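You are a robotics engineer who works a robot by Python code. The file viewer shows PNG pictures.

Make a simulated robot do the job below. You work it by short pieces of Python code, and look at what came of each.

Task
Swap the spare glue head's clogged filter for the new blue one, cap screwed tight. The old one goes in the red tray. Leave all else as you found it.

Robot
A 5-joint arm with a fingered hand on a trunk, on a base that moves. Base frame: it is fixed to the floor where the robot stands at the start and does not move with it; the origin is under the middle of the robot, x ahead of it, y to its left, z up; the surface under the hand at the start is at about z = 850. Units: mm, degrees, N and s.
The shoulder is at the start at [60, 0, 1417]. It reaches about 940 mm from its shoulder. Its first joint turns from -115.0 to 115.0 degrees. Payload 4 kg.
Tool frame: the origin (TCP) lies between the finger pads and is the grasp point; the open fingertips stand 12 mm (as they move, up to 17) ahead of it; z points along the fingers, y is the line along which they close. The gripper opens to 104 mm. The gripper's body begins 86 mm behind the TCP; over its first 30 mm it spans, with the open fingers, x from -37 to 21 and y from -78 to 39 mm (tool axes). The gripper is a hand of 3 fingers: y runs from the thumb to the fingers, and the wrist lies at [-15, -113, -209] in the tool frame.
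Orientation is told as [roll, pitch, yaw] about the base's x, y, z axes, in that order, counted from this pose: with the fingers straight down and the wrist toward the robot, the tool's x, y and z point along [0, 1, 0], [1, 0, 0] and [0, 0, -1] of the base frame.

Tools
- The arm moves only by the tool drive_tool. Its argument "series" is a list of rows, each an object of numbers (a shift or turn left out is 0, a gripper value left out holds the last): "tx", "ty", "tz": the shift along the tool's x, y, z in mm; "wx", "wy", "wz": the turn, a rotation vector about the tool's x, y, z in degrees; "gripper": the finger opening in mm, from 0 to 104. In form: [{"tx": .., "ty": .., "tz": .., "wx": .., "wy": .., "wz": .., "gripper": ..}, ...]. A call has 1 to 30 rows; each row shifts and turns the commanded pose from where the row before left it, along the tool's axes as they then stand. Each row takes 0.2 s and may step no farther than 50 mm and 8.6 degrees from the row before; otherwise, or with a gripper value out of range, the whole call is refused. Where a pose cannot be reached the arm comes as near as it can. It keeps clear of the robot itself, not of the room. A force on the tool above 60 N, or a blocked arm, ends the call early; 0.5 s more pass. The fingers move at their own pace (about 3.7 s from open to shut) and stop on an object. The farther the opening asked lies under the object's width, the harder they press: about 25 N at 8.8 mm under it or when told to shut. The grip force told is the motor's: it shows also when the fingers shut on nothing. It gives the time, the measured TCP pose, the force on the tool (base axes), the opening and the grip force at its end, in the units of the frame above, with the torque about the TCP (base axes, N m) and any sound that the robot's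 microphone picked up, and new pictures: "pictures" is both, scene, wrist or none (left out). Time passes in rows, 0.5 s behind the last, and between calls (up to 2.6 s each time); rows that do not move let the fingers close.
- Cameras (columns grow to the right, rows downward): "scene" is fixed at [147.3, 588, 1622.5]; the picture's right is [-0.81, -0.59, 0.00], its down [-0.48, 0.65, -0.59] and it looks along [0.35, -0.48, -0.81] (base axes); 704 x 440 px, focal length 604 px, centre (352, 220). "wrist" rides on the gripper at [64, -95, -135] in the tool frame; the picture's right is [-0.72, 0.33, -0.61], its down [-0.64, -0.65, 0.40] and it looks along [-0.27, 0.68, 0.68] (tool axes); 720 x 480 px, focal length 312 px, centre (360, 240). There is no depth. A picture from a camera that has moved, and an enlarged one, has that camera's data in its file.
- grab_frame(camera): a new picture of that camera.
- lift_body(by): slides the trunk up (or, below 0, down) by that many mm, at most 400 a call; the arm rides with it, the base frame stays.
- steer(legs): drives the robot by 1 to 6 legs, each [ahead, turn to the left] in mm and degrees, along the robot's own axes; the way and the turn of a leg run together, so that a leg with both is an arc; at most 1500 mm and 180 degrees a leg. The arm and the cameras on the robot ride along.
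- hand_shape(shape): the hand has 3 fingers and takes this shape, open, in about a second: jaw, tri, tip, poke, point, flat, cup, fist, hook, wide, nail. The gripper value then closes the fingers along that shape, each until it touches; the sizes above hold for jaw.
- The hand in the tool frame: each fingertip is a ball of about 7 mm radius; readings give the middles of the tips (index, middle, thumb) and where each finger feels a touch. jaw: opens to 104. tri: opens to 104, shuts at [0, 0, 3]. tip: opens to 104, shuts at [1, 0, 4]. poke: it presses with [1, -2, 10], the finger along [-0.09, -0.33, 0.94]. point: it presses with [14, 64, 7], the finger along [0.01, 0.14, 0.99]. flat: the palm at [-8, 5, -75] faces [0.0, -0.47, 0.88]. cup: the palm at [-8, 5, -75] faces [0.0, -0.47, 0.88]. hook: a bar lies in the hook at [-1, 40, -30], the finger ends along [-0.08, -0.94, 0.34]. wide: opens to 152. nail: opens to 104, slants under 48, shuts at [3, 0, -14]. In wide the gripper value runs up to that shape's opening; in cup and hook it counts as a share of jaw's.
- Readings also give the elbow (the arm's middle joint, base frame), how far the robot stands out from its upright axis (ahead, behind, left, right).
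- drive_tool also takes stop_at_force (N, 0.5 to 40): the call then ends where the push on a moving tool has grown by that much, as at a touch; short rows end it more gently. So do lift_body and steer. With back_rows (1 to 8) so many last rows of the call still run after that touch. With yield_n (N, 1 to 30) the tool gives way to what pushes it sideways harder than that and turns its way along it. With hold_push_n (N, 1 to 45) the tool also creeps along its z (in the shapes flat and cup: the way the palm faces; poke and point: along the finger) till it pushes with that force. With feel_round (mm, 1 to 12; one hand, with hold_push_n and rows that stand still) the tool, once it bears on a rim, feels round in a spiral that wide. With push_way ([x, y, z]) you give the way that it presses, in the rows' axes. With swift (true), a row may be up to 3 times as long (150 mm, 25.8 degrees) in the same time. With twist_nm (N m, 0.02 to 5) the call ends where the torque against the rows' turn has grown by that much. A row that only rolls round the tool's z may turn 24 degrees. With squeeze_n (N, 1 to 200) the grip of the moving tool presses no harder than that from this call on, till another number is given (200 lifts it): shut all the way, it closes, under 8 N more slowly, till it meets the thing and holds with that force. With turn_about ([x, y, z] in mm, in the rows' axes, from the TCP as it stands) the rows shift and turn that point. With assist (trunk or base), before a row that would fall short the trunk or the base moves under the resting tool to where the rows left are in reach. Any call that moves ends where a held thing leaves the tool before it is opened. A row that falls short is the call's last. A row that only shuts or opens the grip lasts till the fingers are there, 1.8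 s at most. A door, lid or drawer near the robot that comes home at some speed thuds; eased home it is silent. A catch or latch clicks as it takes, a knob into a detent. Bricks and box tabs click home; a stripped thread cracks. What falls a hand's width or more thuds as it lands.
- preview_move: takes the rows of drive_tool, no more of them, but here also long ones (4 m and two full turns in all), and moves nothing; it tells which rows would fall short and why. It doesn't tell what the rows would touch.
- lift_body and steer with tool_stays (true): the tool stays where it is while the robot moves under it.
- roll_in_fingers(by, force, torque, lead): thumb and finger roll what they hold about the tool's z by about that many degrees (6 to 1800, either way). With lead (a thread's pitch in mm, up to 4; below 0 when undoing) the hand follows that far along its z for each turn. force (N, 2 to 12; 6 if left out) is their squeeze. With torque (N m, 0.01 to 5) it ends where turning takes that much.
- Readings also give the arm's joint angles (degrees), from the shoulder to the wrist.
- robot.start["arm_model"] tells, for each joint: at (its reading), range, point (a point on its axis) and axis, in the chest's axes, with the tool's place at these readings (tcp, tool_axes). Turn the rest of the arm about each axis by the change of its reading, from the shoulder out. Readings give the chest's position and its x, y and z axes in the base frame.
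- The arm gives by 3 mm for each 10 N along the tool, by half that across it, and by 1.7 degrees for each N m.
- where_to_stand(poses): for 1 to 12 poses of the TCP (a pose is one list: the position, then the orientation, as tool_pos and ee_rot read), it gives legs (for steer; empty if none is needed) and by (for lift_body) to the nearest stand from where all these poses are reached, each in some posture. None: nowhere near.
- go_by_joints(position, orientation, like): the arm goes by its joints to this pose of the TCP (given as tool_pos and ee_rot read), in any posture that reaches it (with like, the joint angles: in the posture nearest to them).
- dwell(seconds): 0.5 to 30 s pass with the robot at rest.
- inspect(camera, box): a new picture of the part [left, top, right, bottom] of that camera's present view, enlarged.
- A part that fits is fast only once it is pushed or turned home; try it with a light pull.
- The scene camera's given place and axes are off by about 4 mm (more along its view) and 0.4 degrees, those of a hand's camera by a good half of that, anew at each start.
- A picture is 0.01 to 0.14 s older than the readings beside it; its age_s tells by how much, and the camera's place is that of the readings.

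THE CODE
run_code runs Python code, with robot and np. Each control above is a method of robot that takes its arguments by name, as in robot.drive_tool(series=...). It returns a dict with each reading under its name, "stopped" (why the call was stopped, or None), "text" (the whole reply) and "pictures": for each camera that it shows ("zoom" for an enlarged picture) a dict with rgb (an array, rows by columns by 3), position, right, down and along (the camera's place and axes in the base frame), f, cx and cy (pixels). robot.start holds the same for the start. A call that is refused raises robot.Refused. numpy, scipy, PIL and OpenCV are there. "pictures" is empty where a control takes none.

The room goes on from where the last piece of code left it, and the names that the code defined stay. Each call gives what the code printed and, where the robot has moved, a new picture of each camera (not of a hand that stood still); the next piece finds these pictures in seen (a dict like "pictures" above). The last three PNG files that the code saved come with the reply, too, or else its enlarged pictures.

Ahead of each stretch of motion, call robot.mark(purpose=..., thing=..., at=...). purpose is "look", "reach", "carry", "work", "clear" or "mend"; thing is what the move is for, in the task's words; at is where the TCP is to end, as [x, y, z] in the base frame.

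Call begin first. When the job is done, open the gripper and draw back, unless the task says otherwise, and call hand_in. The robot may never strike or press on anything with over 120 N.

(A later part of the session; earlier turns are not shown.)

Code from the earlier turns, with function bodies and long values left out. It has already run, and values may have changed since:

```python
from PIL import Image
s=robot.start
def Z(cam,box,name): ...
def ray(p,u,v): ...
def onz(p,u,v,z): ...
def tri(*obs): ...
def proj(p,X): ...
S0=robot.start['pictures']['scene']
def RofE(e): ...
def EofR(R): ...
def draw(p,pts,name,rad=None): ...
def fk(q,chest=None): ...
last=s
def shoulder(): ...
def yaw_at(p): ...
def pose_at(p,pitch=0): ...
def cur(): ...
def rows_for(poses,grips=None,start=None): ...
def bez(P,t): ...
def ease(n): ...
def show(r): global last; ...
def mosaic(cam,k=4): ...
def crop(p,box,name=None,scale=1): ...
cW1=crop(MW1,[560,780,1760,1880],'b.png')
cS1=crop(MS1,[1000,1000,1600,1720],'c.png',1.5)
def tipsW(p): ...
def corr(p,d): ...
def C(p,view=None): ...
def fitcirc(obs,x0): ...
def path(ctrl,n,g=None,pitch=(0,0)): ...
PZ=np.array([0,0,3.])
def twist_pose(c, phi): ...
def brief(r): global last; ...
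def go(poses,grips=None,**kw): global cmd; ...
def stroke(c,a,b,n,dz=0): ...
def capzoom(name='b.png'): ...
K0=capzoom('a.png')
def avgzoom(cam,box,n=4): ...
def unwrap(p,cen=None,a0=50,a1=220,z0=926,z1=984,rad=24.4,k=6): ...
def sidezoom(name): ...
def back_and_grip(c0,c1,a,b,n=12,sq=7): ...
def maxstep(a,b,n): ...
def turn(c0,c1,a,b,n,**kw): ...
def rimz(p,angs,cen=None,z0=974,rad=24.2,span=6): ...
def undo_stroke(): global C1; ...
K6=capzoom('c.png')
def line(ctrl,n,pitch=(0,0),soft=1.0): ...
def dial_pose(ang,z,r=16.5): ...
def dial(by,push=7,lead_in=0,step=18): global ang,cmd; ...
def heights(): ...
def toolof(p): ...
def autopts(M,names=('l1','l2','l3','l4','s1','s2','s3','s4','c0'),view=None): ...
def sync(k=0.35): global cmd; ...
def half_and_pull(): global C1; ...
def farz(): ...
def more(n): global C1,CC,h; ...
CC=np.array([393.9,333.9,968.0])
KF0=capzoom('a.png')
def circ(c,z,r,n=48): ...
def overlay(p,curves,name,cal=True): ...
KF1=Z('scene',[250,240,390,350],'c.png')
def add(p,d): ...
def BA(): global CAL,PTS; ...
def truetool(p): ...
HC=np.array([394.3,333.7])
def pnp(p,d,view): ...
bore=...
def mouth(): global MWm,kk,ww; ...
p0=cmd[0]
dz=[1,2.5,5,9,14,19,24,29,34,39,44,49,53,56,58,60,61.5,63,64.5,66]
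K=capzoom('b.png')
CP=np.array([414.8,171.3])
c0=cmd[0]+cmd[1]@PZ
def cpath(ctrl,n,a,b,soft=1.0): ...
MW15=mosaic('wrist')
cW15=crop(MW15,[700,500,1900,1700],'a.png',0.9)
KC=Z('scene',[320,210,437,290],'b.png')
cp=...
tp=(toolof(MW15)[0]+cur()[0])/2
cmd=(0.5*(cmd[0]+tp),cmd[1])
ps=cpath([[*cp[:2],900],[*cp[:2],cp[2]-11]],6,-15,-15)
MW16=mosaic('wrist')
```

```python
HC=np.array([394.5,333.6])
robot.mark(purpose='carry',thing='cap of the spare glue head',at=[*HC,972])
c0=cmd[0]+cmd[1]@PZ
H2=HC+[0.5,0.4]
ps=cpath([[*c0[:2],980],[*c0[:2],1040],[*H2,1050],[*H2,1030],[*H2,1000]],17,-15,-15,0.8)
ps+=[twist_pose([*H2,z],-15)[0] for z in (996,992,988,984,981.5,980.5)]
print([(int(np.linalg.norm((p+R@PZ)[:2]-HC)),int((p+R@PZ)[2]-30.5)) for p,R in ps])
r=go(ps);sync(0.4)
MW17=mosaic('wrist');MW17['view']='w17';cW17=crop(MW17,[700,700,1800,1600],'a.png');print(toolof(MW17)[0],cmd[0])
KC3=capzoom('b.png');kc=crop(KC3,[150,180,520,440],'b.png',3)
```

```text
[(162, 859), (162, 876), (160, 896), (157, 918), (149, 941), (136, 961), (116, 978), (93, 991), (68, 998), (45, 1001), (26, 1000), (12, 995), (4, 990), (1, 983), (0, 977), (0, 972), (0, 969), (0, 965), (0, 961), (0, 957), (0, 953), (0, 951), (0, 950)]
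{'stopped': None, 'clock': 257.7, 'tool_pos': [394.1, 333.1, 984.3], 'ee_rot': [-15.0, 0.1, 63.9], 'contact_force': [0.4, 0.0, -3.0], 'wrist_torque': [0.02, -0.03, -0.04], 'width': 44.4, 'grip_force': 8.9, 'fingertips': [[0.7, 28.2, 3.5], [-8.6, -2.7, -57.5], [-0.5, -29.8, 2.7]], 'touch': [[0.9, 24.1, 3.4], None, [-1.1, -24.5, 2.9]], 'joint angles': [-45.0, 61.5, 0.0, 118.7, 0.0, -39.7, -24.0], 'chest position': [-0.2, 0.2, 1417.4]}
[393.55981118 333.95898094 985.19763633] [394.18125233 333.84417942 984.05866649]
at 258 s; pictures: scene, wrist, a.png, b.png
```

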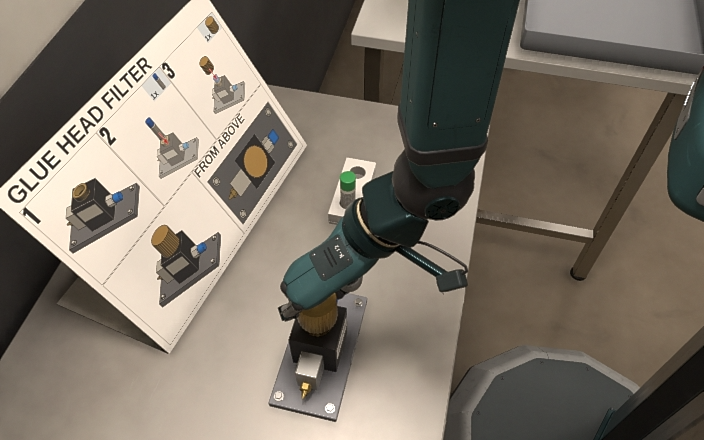

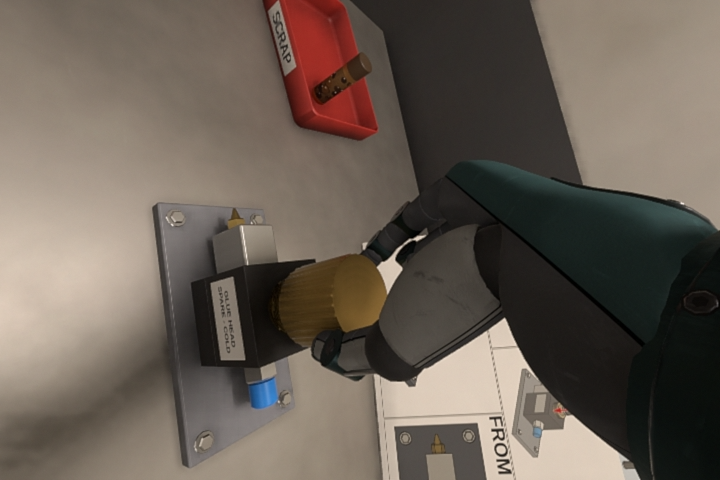

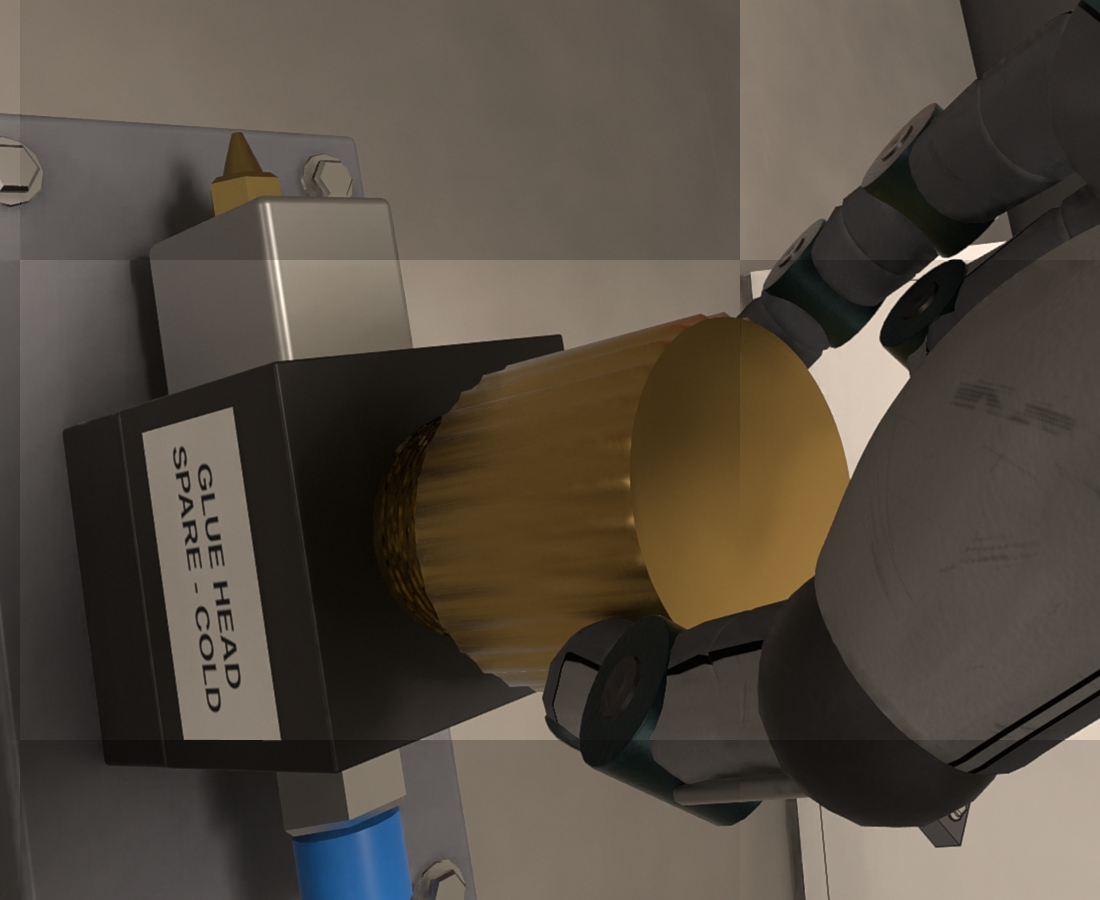

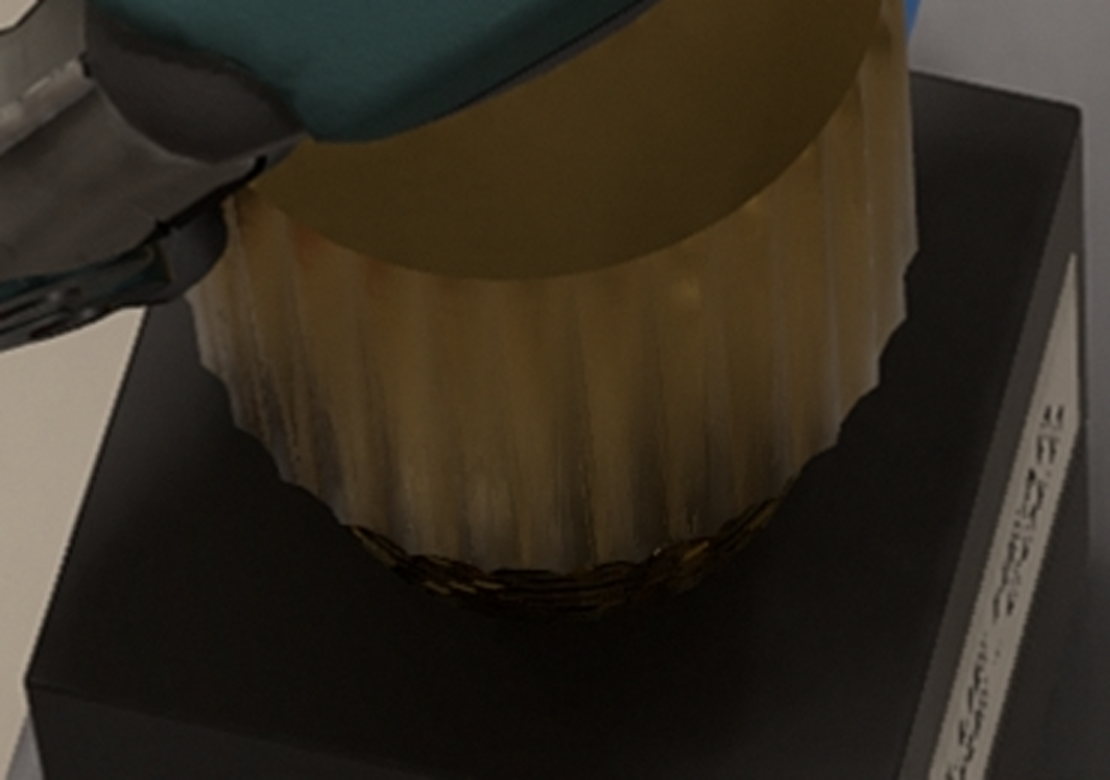

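```python
d={k:tuple(v) for k,v in autopts(MW17).items()}
d.update({n:(u+700,v+700) for n,(u,v) in {'noz':(238,134),'tNL':(274,362),'tFL':(561,334),'tNR':(335,773),'uNL':(63,431),'uNR':(106,765)}.items()})
pnp(MW17,d,'w17')
top=fitcirc([(kc,255,187),(kc,350,250),(kc,520,281),(kc,680,242),(kc,800,155),(kc,870,40),(cW17,630,465),(cW17,650,370),(cW17,690,328),(cW17,735,317),(cW17,810,367),(cW17,848,465),(cW17,640,555),(cW17,668,615)],[394,333,992,24.2])
bt=fitcirc([(kc,201,362),(kc,235,425),(kc,283,479),(kc,344,524),(kc,488,573),(kc,570,577),(kc,640,565),(kc,836,446),(kc,879,386),(kc,906,319),(kc,917,250),(cW17,482,375),(cW17,460,392),(cW17,414,495),(cW17,458,650),(cW17,481,672),(cW17,508,687)],[394,333,950,25])
print(top-bore,bt-bore)
```

```text
[ 0.58  1.26  1.8   0.08 -0.22  0.01] 9.0
[395.4 332.6 991.7  24. ] [-0.2 -0.1 -0.1 -0.2 -0.2 -0.2 -0.   0.4 -0.   0.1  0.4 -0.2  0.3 -0. ]
[395.3 332.4 950.8  25. ] [ 0.1  0.  -0.1 -0.1 -0.1  0.  -0.  -0.1 -0.  -0.1 -0.1  0.2  0.2  0.2
 -0.1  0.   0.1]
[ 0.91604942 -0.99494861 48.20072592 11.26559287] [ 0.8377111  -1.2208276   7.26287049 12.26932667]
at 258 s; pictures: none, as the robot has not moved
```

```python
c0=cmd[0]+cmd[1]@PZ
ps=[twist_pose(c0+[-0.8*min(k/3,1),1.2*min(k/3,1),-k],-15)[0] for k in (1.5,3,4.5,6,7.5,9,10.5,12,13.5,15,16.5)]
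r=go(ps,stop_at_force=6)
def capcheck():
    global MWm,cWm,Km
    MWm=mosaic('wrist');MWm['view']='wm';cWm=crop(MWm,[700,700,1800,1600],'a.png')
    Km=capzoom('b.png')
    print([rimz(Km,np.arange(a,a+20,2),z0=979,span=8) for a in (85,120,155)])
capcheck()
print('threaded, 4.5 up',[rimz(K6,np.arange(a,a+20,2),z0=979,span=8) for a in (85,120,155)],'tight',[rimz(K0,np.arange(a,a+20,2),z0=979,span=8) for a in (85,120,155)])
```

```text
{'stopped': "stopped in row 8: the force on the tool changed by as much as was asked; the commanded pose now lies on the row's line, as far along as the tool got", 'clock': 259.8, 'tool_pos': [393.6, 333.8, 977.4], 'ee_rot': [-15.1, -0.2, 64.0], 'contact_force': [0.7, -0.4, -0.2], 'wrist_torque': [0.06, 0.0, -0.02], 'width': 44.5, 'grip_force': 9.0, 'fingertips': [[0.7, 28.2, 3.5], [-8.6, -2.7, -57.5], [0.2, -31.1, 4.0]], 'touch': [[0.4, 22.8, 3.0], None, [-0.6, -24.6, 2.9]], 'joint angles': [-45.1, 62.8, 0.0, 118.1, 0.0, -40.5, -23.9], 'chest position': [-0.5, -0.2, 1417.3], 'stopped in row 8': "the force on the tool changed by as much as was asked; the commanded pose now lies on the row's line, as far along as the tool got"}
[np.float64(979.52), np.float64(983.05), np.float64(985.35)]
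threaded, 4.5 up [np.float64(978.9), np.float64(979.22), np.float64(979.55)] tight [np.float64(974.45), np.float64(974.7), np.float64(975.0)]
at 260 s; pictures: scene, wrist, a.png, b.png
```

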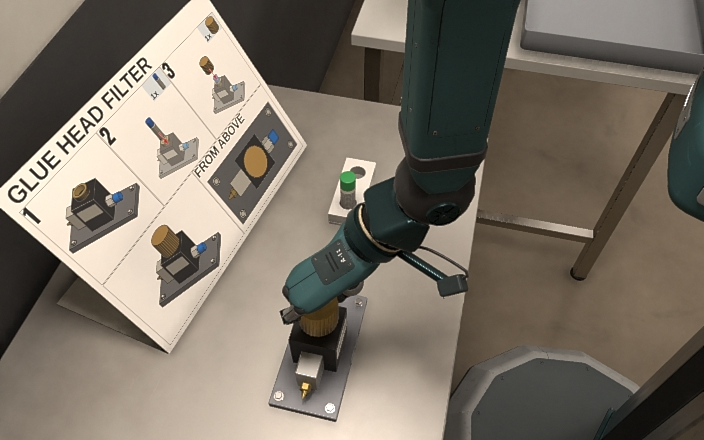

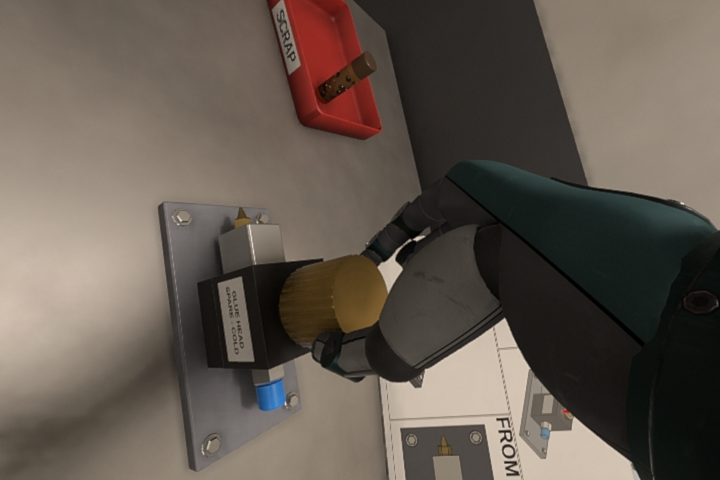

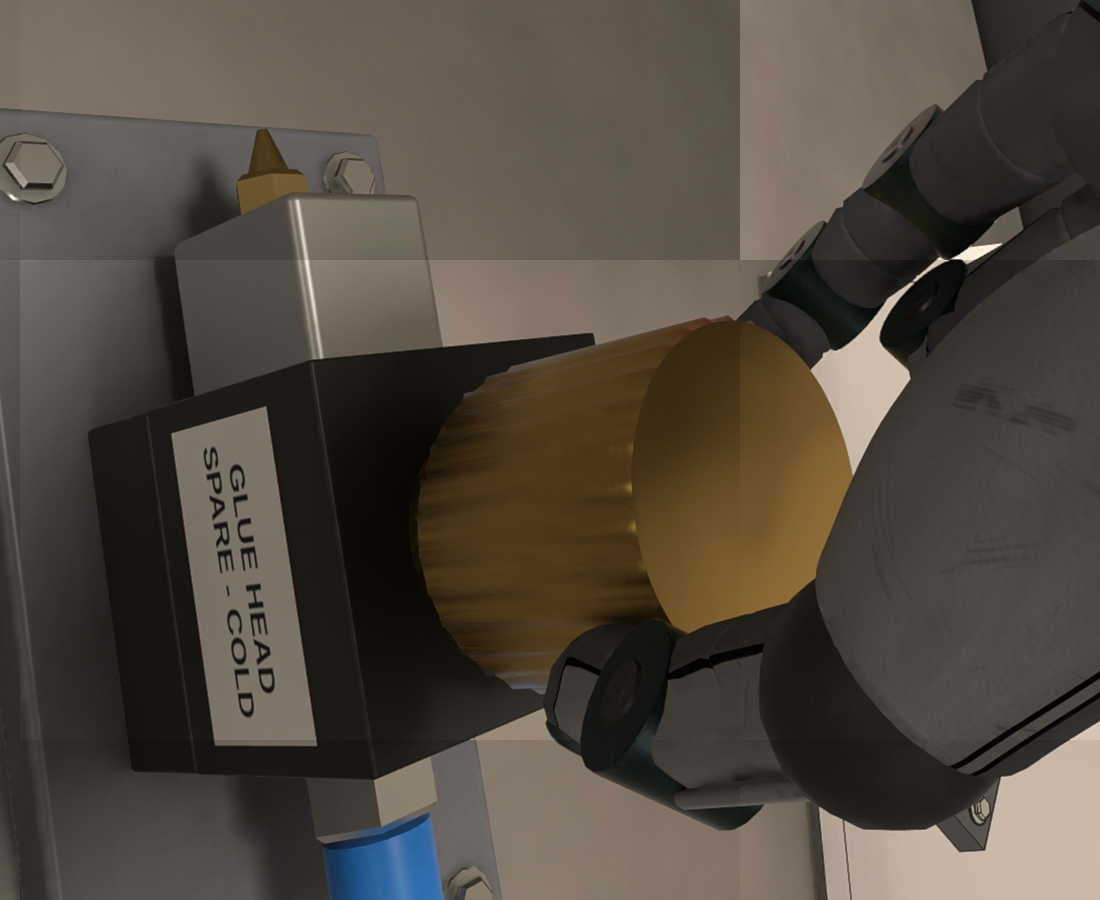

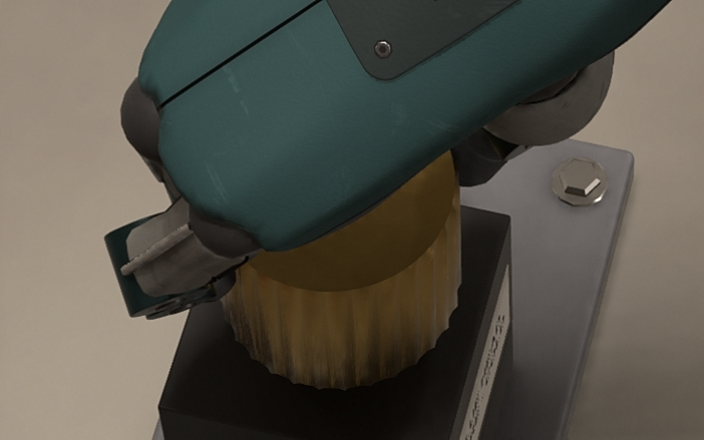

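```python
d={k:tuple(v) for k,v in autopts(MWm,('l1','l2','l3','l4','s1','s2','s3','s4')).items()}
d.update({n:(u+700,v+700) for n,(u,v) in {'noz':(263,130),'tNL':(310,360),'tFL':(593,333),'tNR':(375,780),'uNL':(88,431),'uNR':(132,771),'bNL':(36,162)}.items()})
pnp(MWm,d,'wm')
print({n:(proj(C(MWm),PTS[n])-uv).round(0).tolist() for n,uv in d.items()})
kc=crop(Km,[150,180,520,440],'b.png',3)
```

```text
[ 0.15  1.05  1.23  0.09 -0.08 -0.04] 3.1
{'l1': [-0.0, -0.0], 'l2': [-1.0, -0.0], 'l3': [-0.0, 1.0], 'l4': [0.0, -1.0], 's2': [-0.0, 0.0], 's3': [1.0, -1.0], 's4': [0.0, -0.0], 'noz': [-0.0, 1.0], 'tNL': [2.0, 1.0], 'tFL': [-0.0, 0.0], 'tNR': [0.0, -4.0], 'uNL': [-0.0, 0.0], 'uNR': [0.0, -0.0], 'bNL': [-1.0, 0.0]}
at 260 s; pictures: b.png
```

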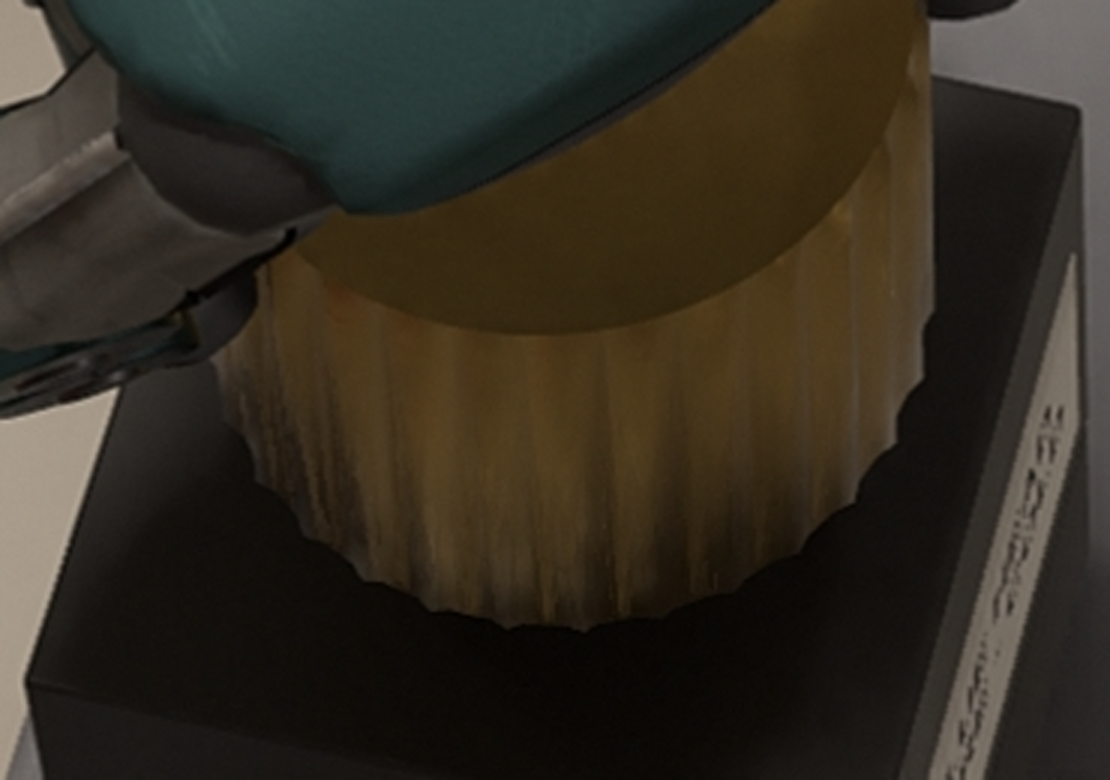

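```python
top=fitcirc([(kc,300,255),(kc,400,311),(kc,550,335),(kc,700,303),(kc,830,210),(kc,900,85),(cWm,632,470),(cWm,652,374),(cWm,692,331),(cWm,737,321),(cWm,812,370),(cWm,851,470),(cWm,642,558),(cWm,671,619)],[394,333,985,24.2])
bt=fitcirc([(kc,255,481),(kc,302,535),(kc,364,579),(kc,433,611),(kc,507,628),(kc,585,631),(kc,662,618),(kc,735,592),(kc,800,553),(kc,855,502),(kc,896,442),(kc,923,376),(kc,934,308),(cWm,486,377),(cWm,464,394),(cWm,417,499),(cWm,462,654),(cWm,485,676),(cWm,512,690)],[394,333,944,25])
print(top-bore,bt-bore)
ref=fitcirc([(cW1,620,415),(cW1,650,516),(cW1,700,566),(cW1,760,581),(cW1,868,455),(cW1,835,360),(cW1,720,293),(cW1,650,324),(cS1,400,239),(cS1,395,452),(cS1,277,350),(cS1,521,345),(cS1,320,430),(cS1,480,423)],[388,330,972,24])
```

```text
[393.7 332.1 985.3  24.1] [-0.2 -0.3 -0.3 -0.2 -0.3 -0.3  0.2  0.5  0.2  0.1  0.5 -0.1  0.4 -0.1]
[394.  332.4 944.1  25. ] [ 0.1  0.  -0.1 -0.1 -0.1 -0.1 -0.1 -0.1 -0.   0.  -0.  -0.  -0.1  0.2
  0.2  0.2 -0.   0.  -0. ]
[-0.83038006 -1.48510426 41.77801558 11.35871618] [-0.4758664  -1.20925173  0.58173857 12.28257742]
[394.4 333.6 973.9  24. ] [-0.1 -0.1  0.2 -0.2 -0.  -0.5  0.2  0.5  0.1 -0.5  0.4  0.2 -0.  -0.2]
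at 260 s; pictures: none, as the robot has not moved
```

```python
c0=cmd[0]+cmd[1]@PZ
ps=[twist_pose(c0+np.array([0.8,1.7,0])*k,-15)[0] for k in (0.5,1)]
r=go(ps)
Kp=Km;capcheck();kc=crop(Km,[150,180,520,440],'b.png',3)
```

```text
{'stopped': None, 'clock': 261.3, 'tool_pos': [394.1, 334.7, 976.8], 'ee_rot': [-15.1, -0.1, 64.0], 'contact_force': [-0.1, 0.1, -2.5], 'wrist_torque': [0.01, 0.01, 0.0], 'width': 42.9, 'grip_force': 8.6, 'fingertips': [[0.7, 28.2, 3.5], [-8.6, -2.7, -57.5], [0.0, -30.1, 3.5]], 'touch': [[1.1, 21.9, 4.5], None, [-0.3, -24.9, 3.0]], 'joint angles': [-45.1, 63.0, 0.0, 117.7, 0.0, -40.3, -23.9], 'chest position': [-0.3, -0.0, 1417.4]}
[np.float64(983.87), np.float64(983.75), np.float64(983.6)]
at 261 s; pictures: scene, wrist, a.png, b.png
```

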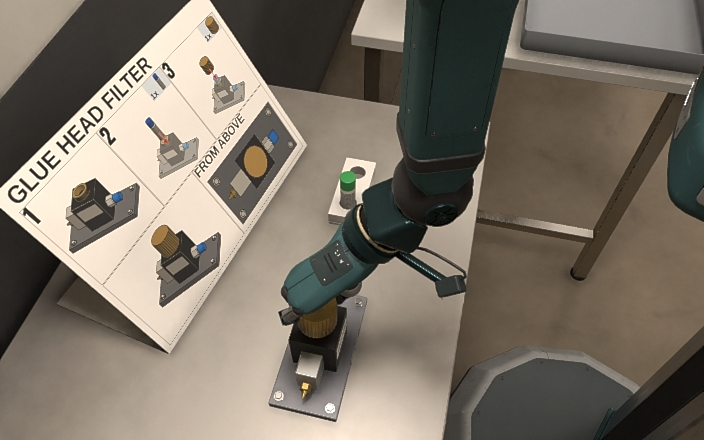

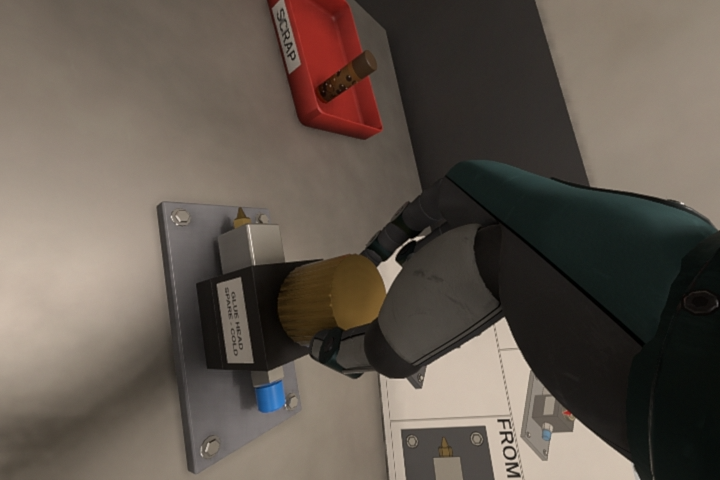

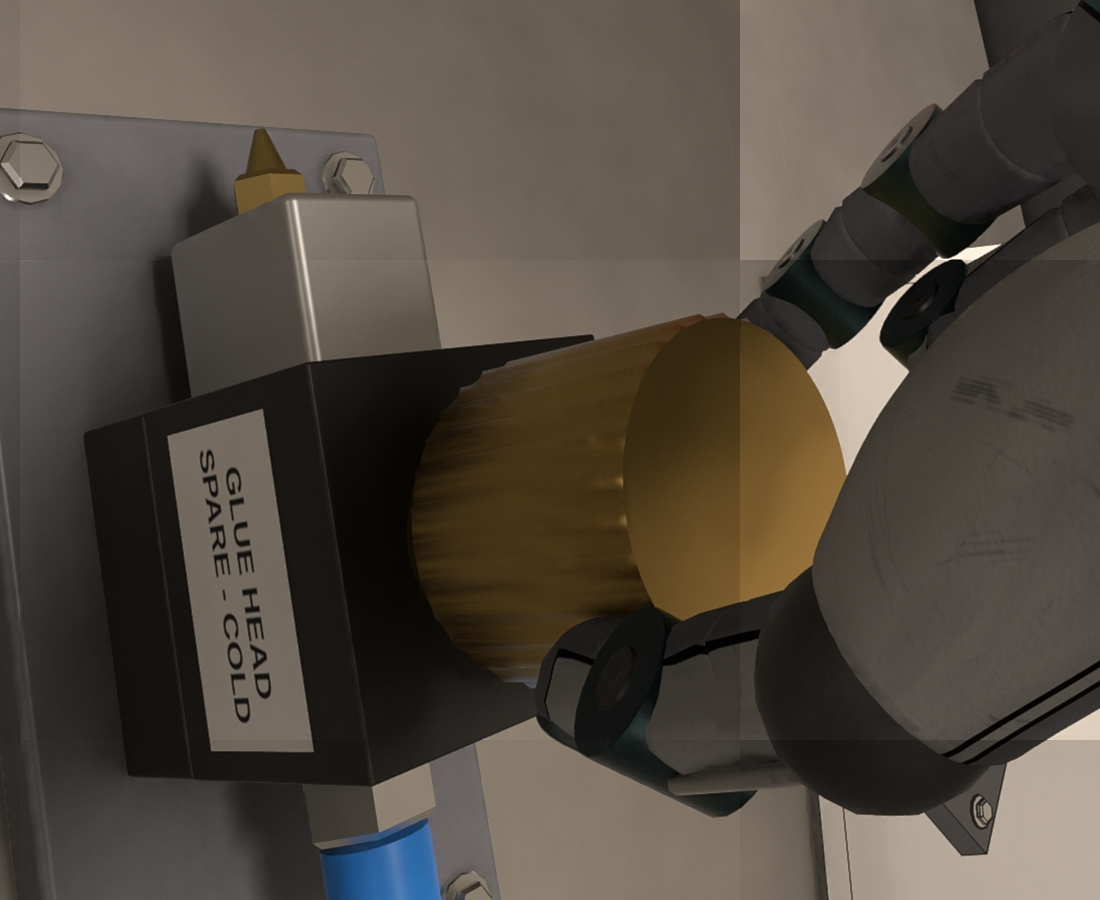

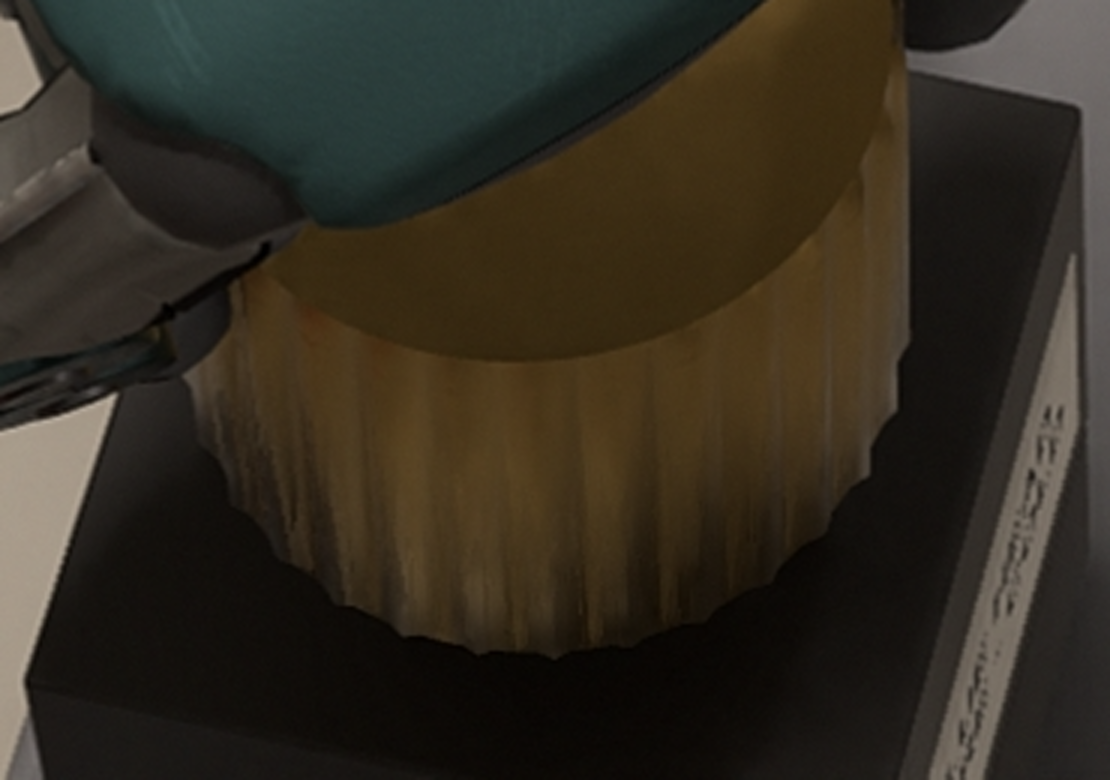

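```python
robot.mark(purpose='work',thing='cap of the spare glue head',at=[*HC,970])
c0=cmd[0]+cmd[1]@PZ
ps=[twist_pose(c0+[0,0,-k],-15)[0] for k in (1.5,3,4.5,5.5,6.5)]
r=go(ps,stop_at_force=12,squeeze_n=7)
capcheck()
```

```text
{'stopped': None, 'clock': 262.6, 'tool_pos': [395.0, 335.1, 973.4], 'ee_rot': [-15.0, -0.1, 64.0], 'contact_force': [-1.0, 0.8, 1.4], 'wrist_torque': [0.05, 0.02, -0.05], 'width': 42.7, 'grip_force': 6.9, 'fingertips': [[0.7, 28.2, 3.5], [-8.6, -2.7, -57.5], [-0.2, -30.3, 3.5]], 'touch': [[0.9, 22.9, 3.5], None, [0.3, -24.7, 3.3]], 'joint angles': [-45.1, 63.7, 0.0, 117.1, 0.0, -40.5, -23.9], 'chest position': [-0.8, -0.2, 1417.5]}
[np.float64(980.62), np.float64(980.77), np.float64(981.22)]
at 263 s; pictures: scene, wrist, a.png, b.png
```

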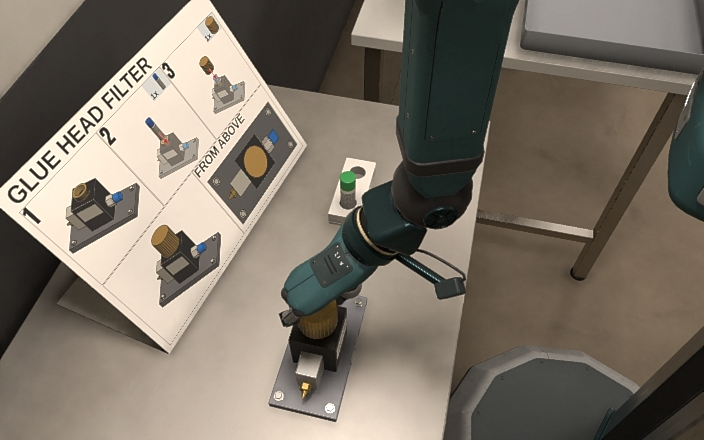

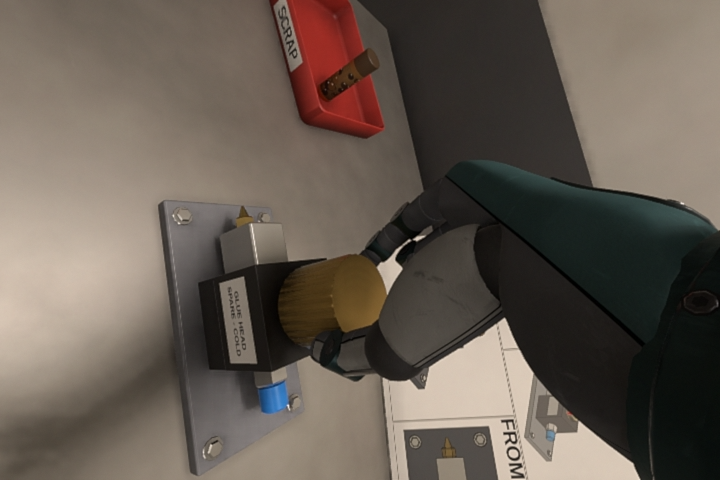

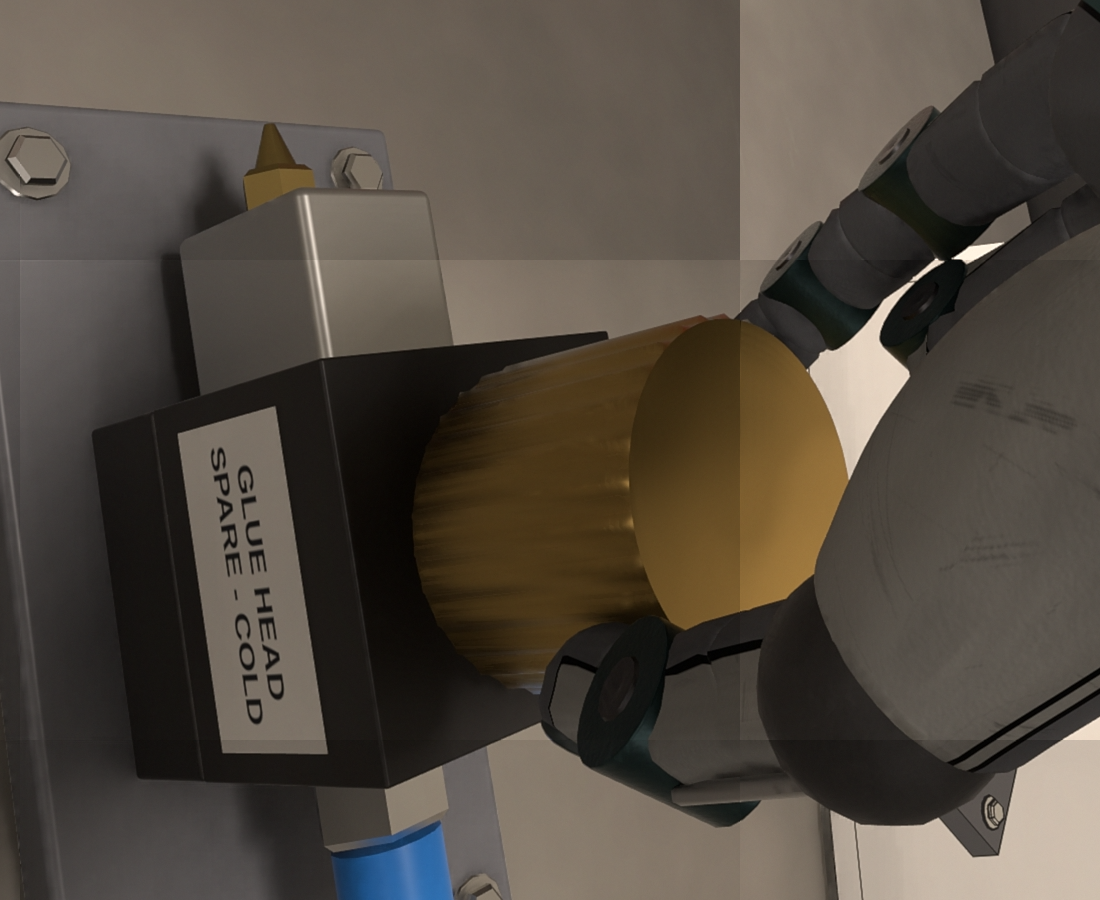

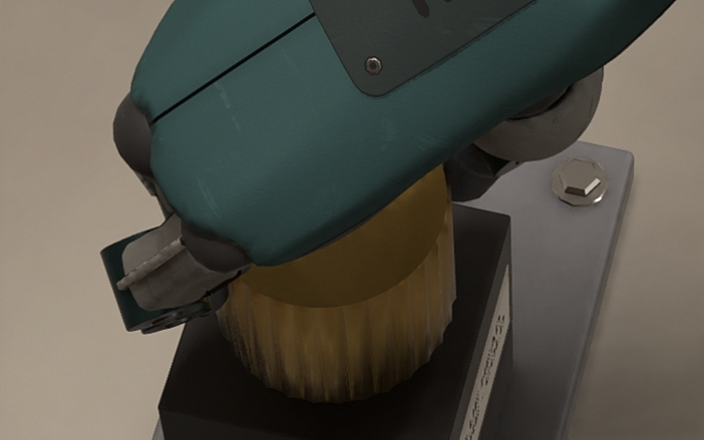

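```python
cmd=(np.array([394.7,335.1,973.0]),cmd[1])
c0=cmd[0]+cmd[1]@PZ;print(c0)
c1=c0+[0,0,-2];c2=np.array([395.2,334.1,c0[2]-6])
ps=[twist_pose(c1,-15)[0]]+[twist_pose(c1+(c2-c1)*t,-15+30*t)[0] for t in np.arange(1,13)/12]
r=go(ps,twist_nm=0.35)
capcheck()
```

```text
[395.39849954 334.76090699 970.10222252]
{'stopped': None, 'clock': 265.7, 'tool_pos': [395.4, 333.4, 968.5], 'ee_rot': [14.8, -0.1, 22.6], 'contact_force': [-0.8, -1.1, 4.5], 'wrist_torque': [-0.02, -0.01, 0.06], 'width': 42.7, 'grip_force': 7.1, 'fingertips': [[0.7, 28.2, 3.5], [-8.6, -2.7, -57.5], [0.9, -30.6, 3.1]], 'touch': [[-0.6, 23.0, 4.8], None, [0.8, -24.9, 3.4]], 'joint angles': [-41.4, 65.8, 0.0, 117.4, 0.0, -42.6, 23.6], 'chest position': [-0.8, 0.6, 1416.2]}
[np.float64(980.25), np.float64(980.52), np.float64(980.87)]
at 266 s; pictures: scene, wrist, a.png, b.png
```

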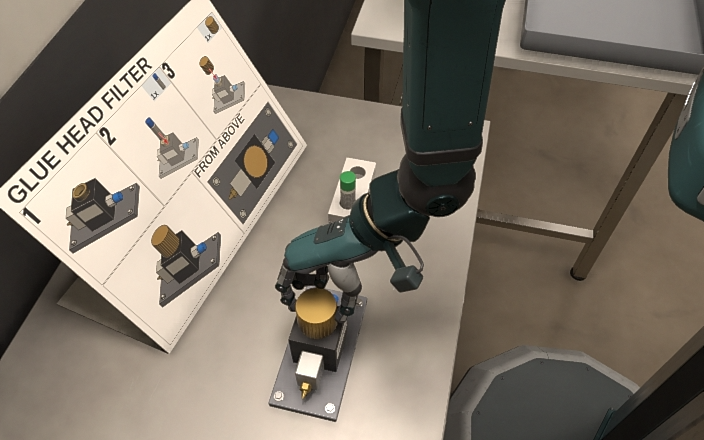

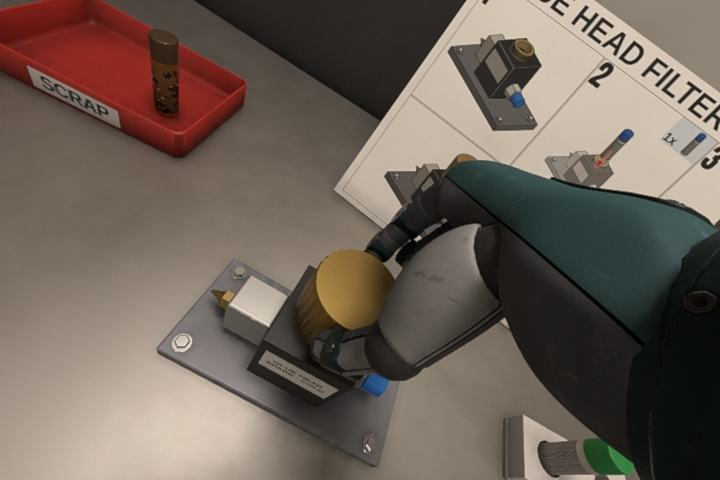

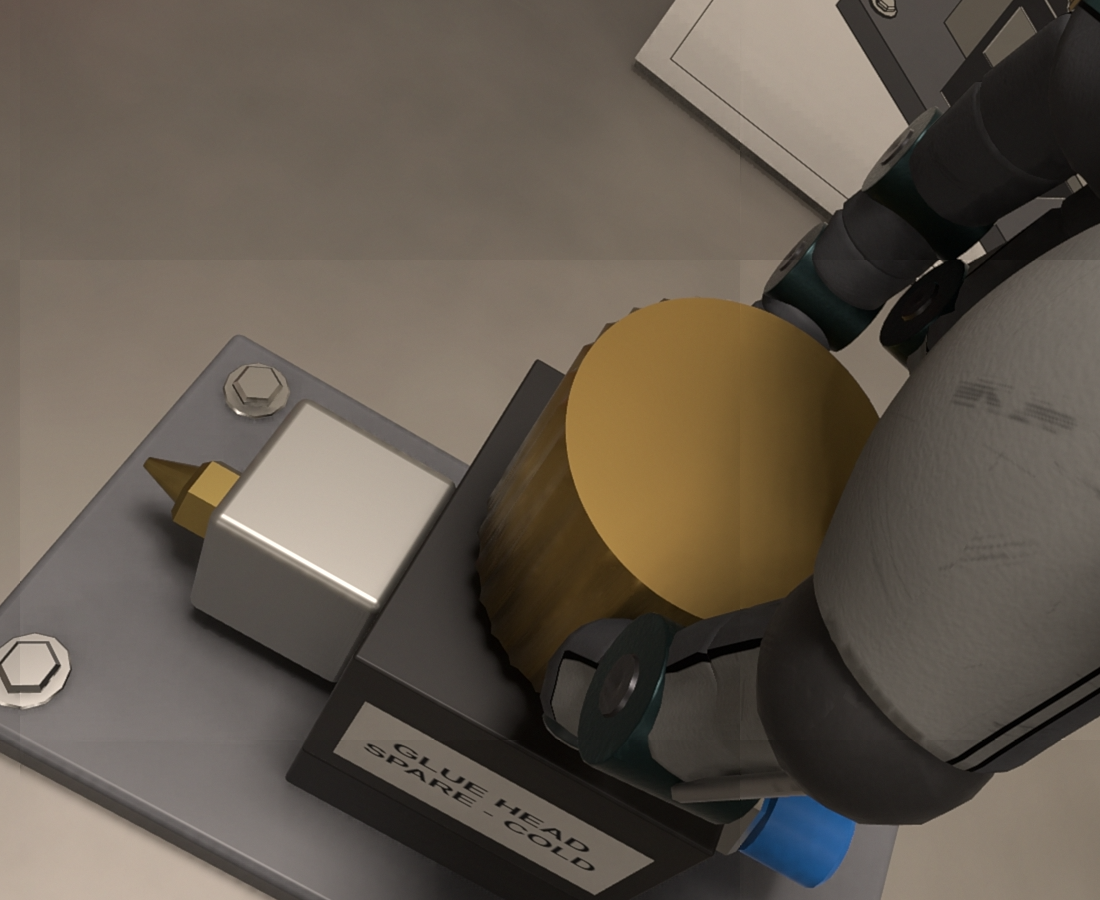

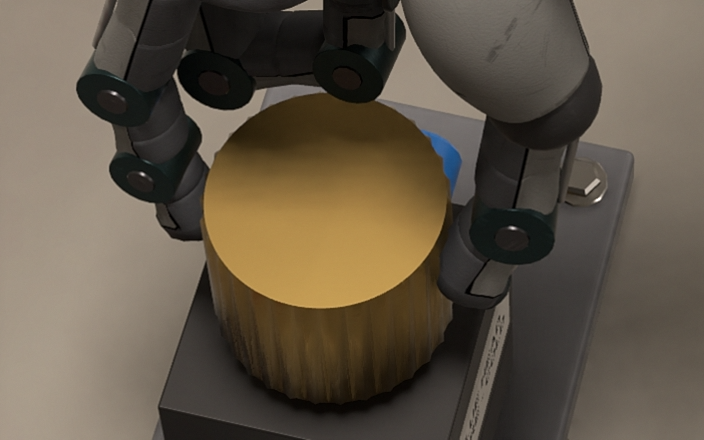

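```python
def rise():
    K=capzoom('b.png');return np.round([rimz(K,np.arange(a,a+30,2),z0=978,span=6)-b for a,b in zip((85,120),BASE)],2)
BASE=[rimz(K0,np.arange(a,a+30,2),z0=978,span=6) for a in (85,120)]
c0=cmd[0]+cmd[1]@PZ
C1=np.array([395.0,333.6,965.5])
r=turn(c0,C1,15,35,6,twist_nm=0.35);sync();hh=rise();print(hh)
CXY=np.array([394.3,333.8])
def quiet(r): print({k:r[k] for k in ('stopped','clock','tool_pos','contact_force','wrist_torque','grip_force','fingertips')},r.get('sound',''))
def do_stroke():
    global C1,CC,hh
    CC=np.array([*CXY,962.5+hh.mean()])
    r=back_and_grip(cmd[0]+cmd[1]@PZ,CC,35,-35,19);sync()
    if r['stopped']: return False
    C1=CC+[0,0,-0.5];r=turn(CC,C1,-35,35,19,twist_nm=0.3);sync()
    h2=rise();d=hh-h2;hh=h2;print('rise',h2)
    return (not r['stopped']) and 0.2<d.mean()<0.45 and abs(h2[0]-h2[1])<0.25
print(do_stroke())
```

```text
{'stopped': None, 'clock': 267.2, 'tool_pos': [393.8, 332.0, 967.3], 'ee_rot': [34.6, 0.0, 3.3], 'contact_force': [-0.1, 0.5, 2.4], 'wrist_torque': [-0.04, 0.0, 0.02], 'width': 43.1, 'grip_force': 7.2, 'fingertips': [[0.7, 28.2, 3.5], [-8.6, -2.7, -57.5], [-0.3, -30.0, 2.9]], 'touch': [[-0.9, 24.1, 4.2], None, [-0.4, -24.4, 3.2]], 'joint angles': [-40.3, 72.1, 0.0, 119.4, 0.0, -60.4, 49.1], 'chest position': [-0.3, 0.9, 1416.2]}
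[5.75 5.75]
{'stopped': None, 'clock': 274.1, 'tool_pos': [392.1, 334.0, 969.0], 'ee_rot': [-34.9, -0.2, 84.2], 'contact_force': [0.4, 0.3, -0.6], 'wrist_torque': [0.0, 0.0, 0.04], 'width': 44.2, 'grip_force': 6.6, 'fingertips': [[-1.0, 28.9, 3.9], [-9.1, -4.4, -51.3], [-0.3, -30.0, 2.9]], 'touch': [[-0.7, 24.5, 3.7], None, [1.1, -25.3, 2.2]], 'joint angles': [-47.2, 68.7, 0.0, 119.6, 0.0, -57.6, -49.1], 'chest position': [0.4, 0.5, 1417.4]}
{'stopped': None, 'clock': 278.2, 'tool_pos': [394.8, 331.8, 970.6], 'ee_rot': [34.8, 0.2, 3.3], 'contact_force': [1.7, -0.3, 0.5], 'wrist_torque': [-0.01, 0.0, 0.07], 'width': 42.2, 'grip_force': 6.9, 'fingertips': [[-1.0, 28.9, 3.9], [-9.1, -3.1, -58.1], [-0.3, -30.0, 2.9]], 'touch': [[-0.2, 24.3, 3.4], None, [1.6, -23.9, 4.4]], 'joint angles': [-40.4, 71.7, 0.0, 119.8, 0.0, -60.4, 49.2], 'chest position': [0.7, 0.3, 1417.4]}
rise [5.35 5.4 ]
True
at 278 s; pictures: scene, wrist, b.png
```

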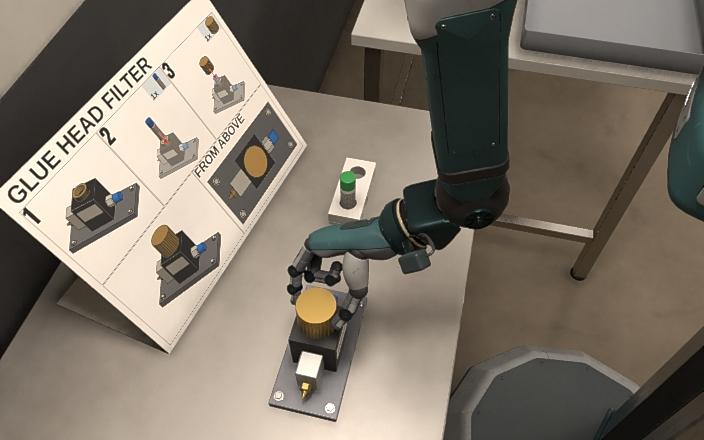

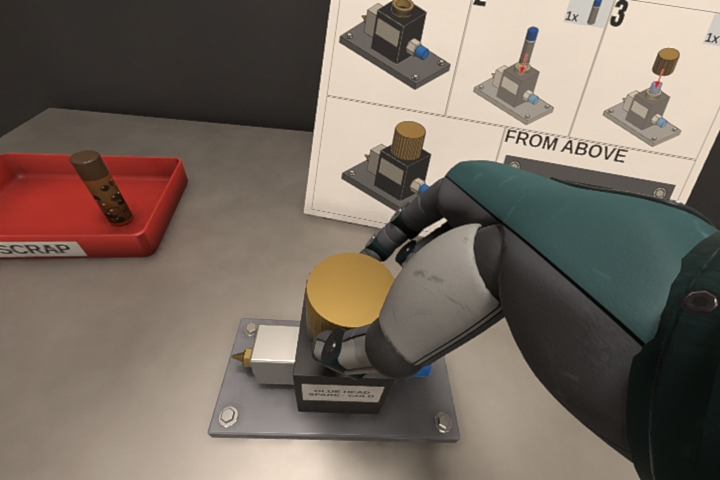

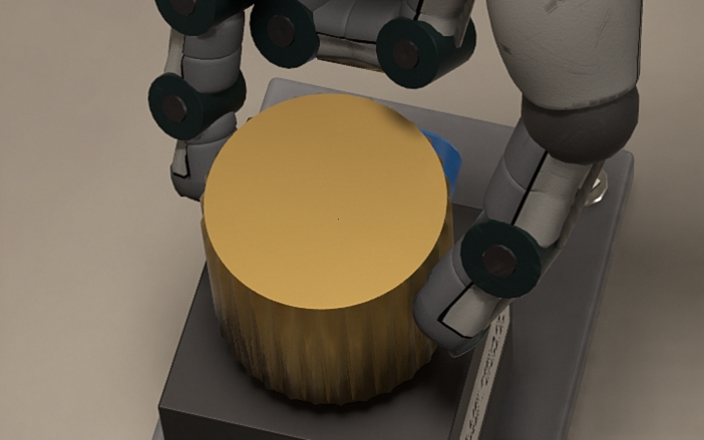

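```python
def brief(r):
    global last
    last=r
    extra={k:r[k] for k in r if k not in s and k not in ('touch','mean force',"joints allow a turn about the tool's z of")}
    print({k:r[k] for k in ('stopped','tool_pos','contact_force','wrist_torque','grip_force')},r['fingertips'][0],r['fingertips'][2],extra)
    return r
for i in range(5):
    if not do_stroke(): print('halt');break
```

```text
{'stopped': None, 'tool_pos': [391.9, 335.1, 969.8], 'contact_force': [-0.4, 0.9, 0.5], 'wrist_torque': [0.03, 0.02, 0.01], 'grip_force': 6.8} [-1.0, 28.9, 3.9] [-0.3, -30.0, 2.9] {}
{'stopped': None, 'tool_pos': [395.4, 334.0, 969.5], 'contact_force': [0.4, -2.0, 0.9], 'wrist_torque': [-0.07, -0.02, 0.03], 'grip_force': 6.2} [0.0, 27.8, 3.9] [1.0, -29.7, 3.4] {}
rise [5.1  5.15]
{'stopped': None, 'tool_pos': [392.3, 334.6, 970.3], 'contact_force': [-0.3, 0.5, 0.9], 'wrist_torque': [0.04, -0.02, 0.04], 'grip_force': 7.0} [0.5, 29.1, 4.7] [0.4, -29.0, 2.1] {}
{'stopped': None, 'tool_pos': [394.0, 332.1, 970.3], 'contact_force': [1.1, 0.9, -0.3], 'wrist_torque': [-0.02, -0.02, 0.06], 'grip_force': 7.0} [0.5, 29.1, 4.7] [0.4, -29.0, 2.1] {}
rise [4.7 4.8]
{'stopped': None, 'tool_pos': [393.4, 335.6, 969.8], 'contact_force': [1.1, 0.7, -0.7], 'wrist_torque': [0.02, 0.03, -0.01], 'grip_force': 7.2} [0.5, 29.1, 4.7] [0.2, -31.2, 3.6] {}
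{'stopped': None, 'tool_pos': [394.0, 331.8, 970.7], 'contact_force': [2.3, 2.0, 0.9], 'wrist_torque': [0.01, -0.03, 0.01], 'grip_force': 6.8} [0.5, 29.1, 4.7] [0.4, -28.8, 3.5] {}
rise [4.5 4.5]
{'stopped': None, 'tool_pos': [392.5, 334.4, 969.6], 'contact_force': [1.1, 1.8, 0.1], 'wrist_torque': [-0.01, 0.0, 0.05], 'grip_force': 6.7} [0.5, 29.1, 4.7] [-0.1, -29.3, 2.7] {}
{'stopped': None, 'tool_pos': [393.6, 332.3, 970.3], 'contact_force': [0.4, -0.4, 0.4], 'wrist_torque': [-0.01, 0.01, 0.06], 'grip_force': 7.0} [0.5, 29.1, 4.7] [0.6, -30.3, 3.2] {}
rise [4.1  4.15]
{'stopped': None, 'tool_pos': [393.8, 333.6, 970.3], 'contact_force': [0.7, 1.3, 1.0], 'wrist_torque': [0.03, -0.01, 0.02], 'grip_force': 7.1} [0.5, 29.1, 4.7] [0.0, -30.4, 2.7] {}
{'stopped': None, 'tool_pos': [393.9, 332.1, 970.2], 'contact_force': [0.8, -0.8, 1.1], 'wrist_torque': [0.0, -0.03, 0.05], 'grip_force': 7.1} [0.5, 29.1, 4.7] [0.8, -29.3, 3.8] {}
rise [3.8  3.85]
at 331 s; pictures: scene, wrist, b.png
```

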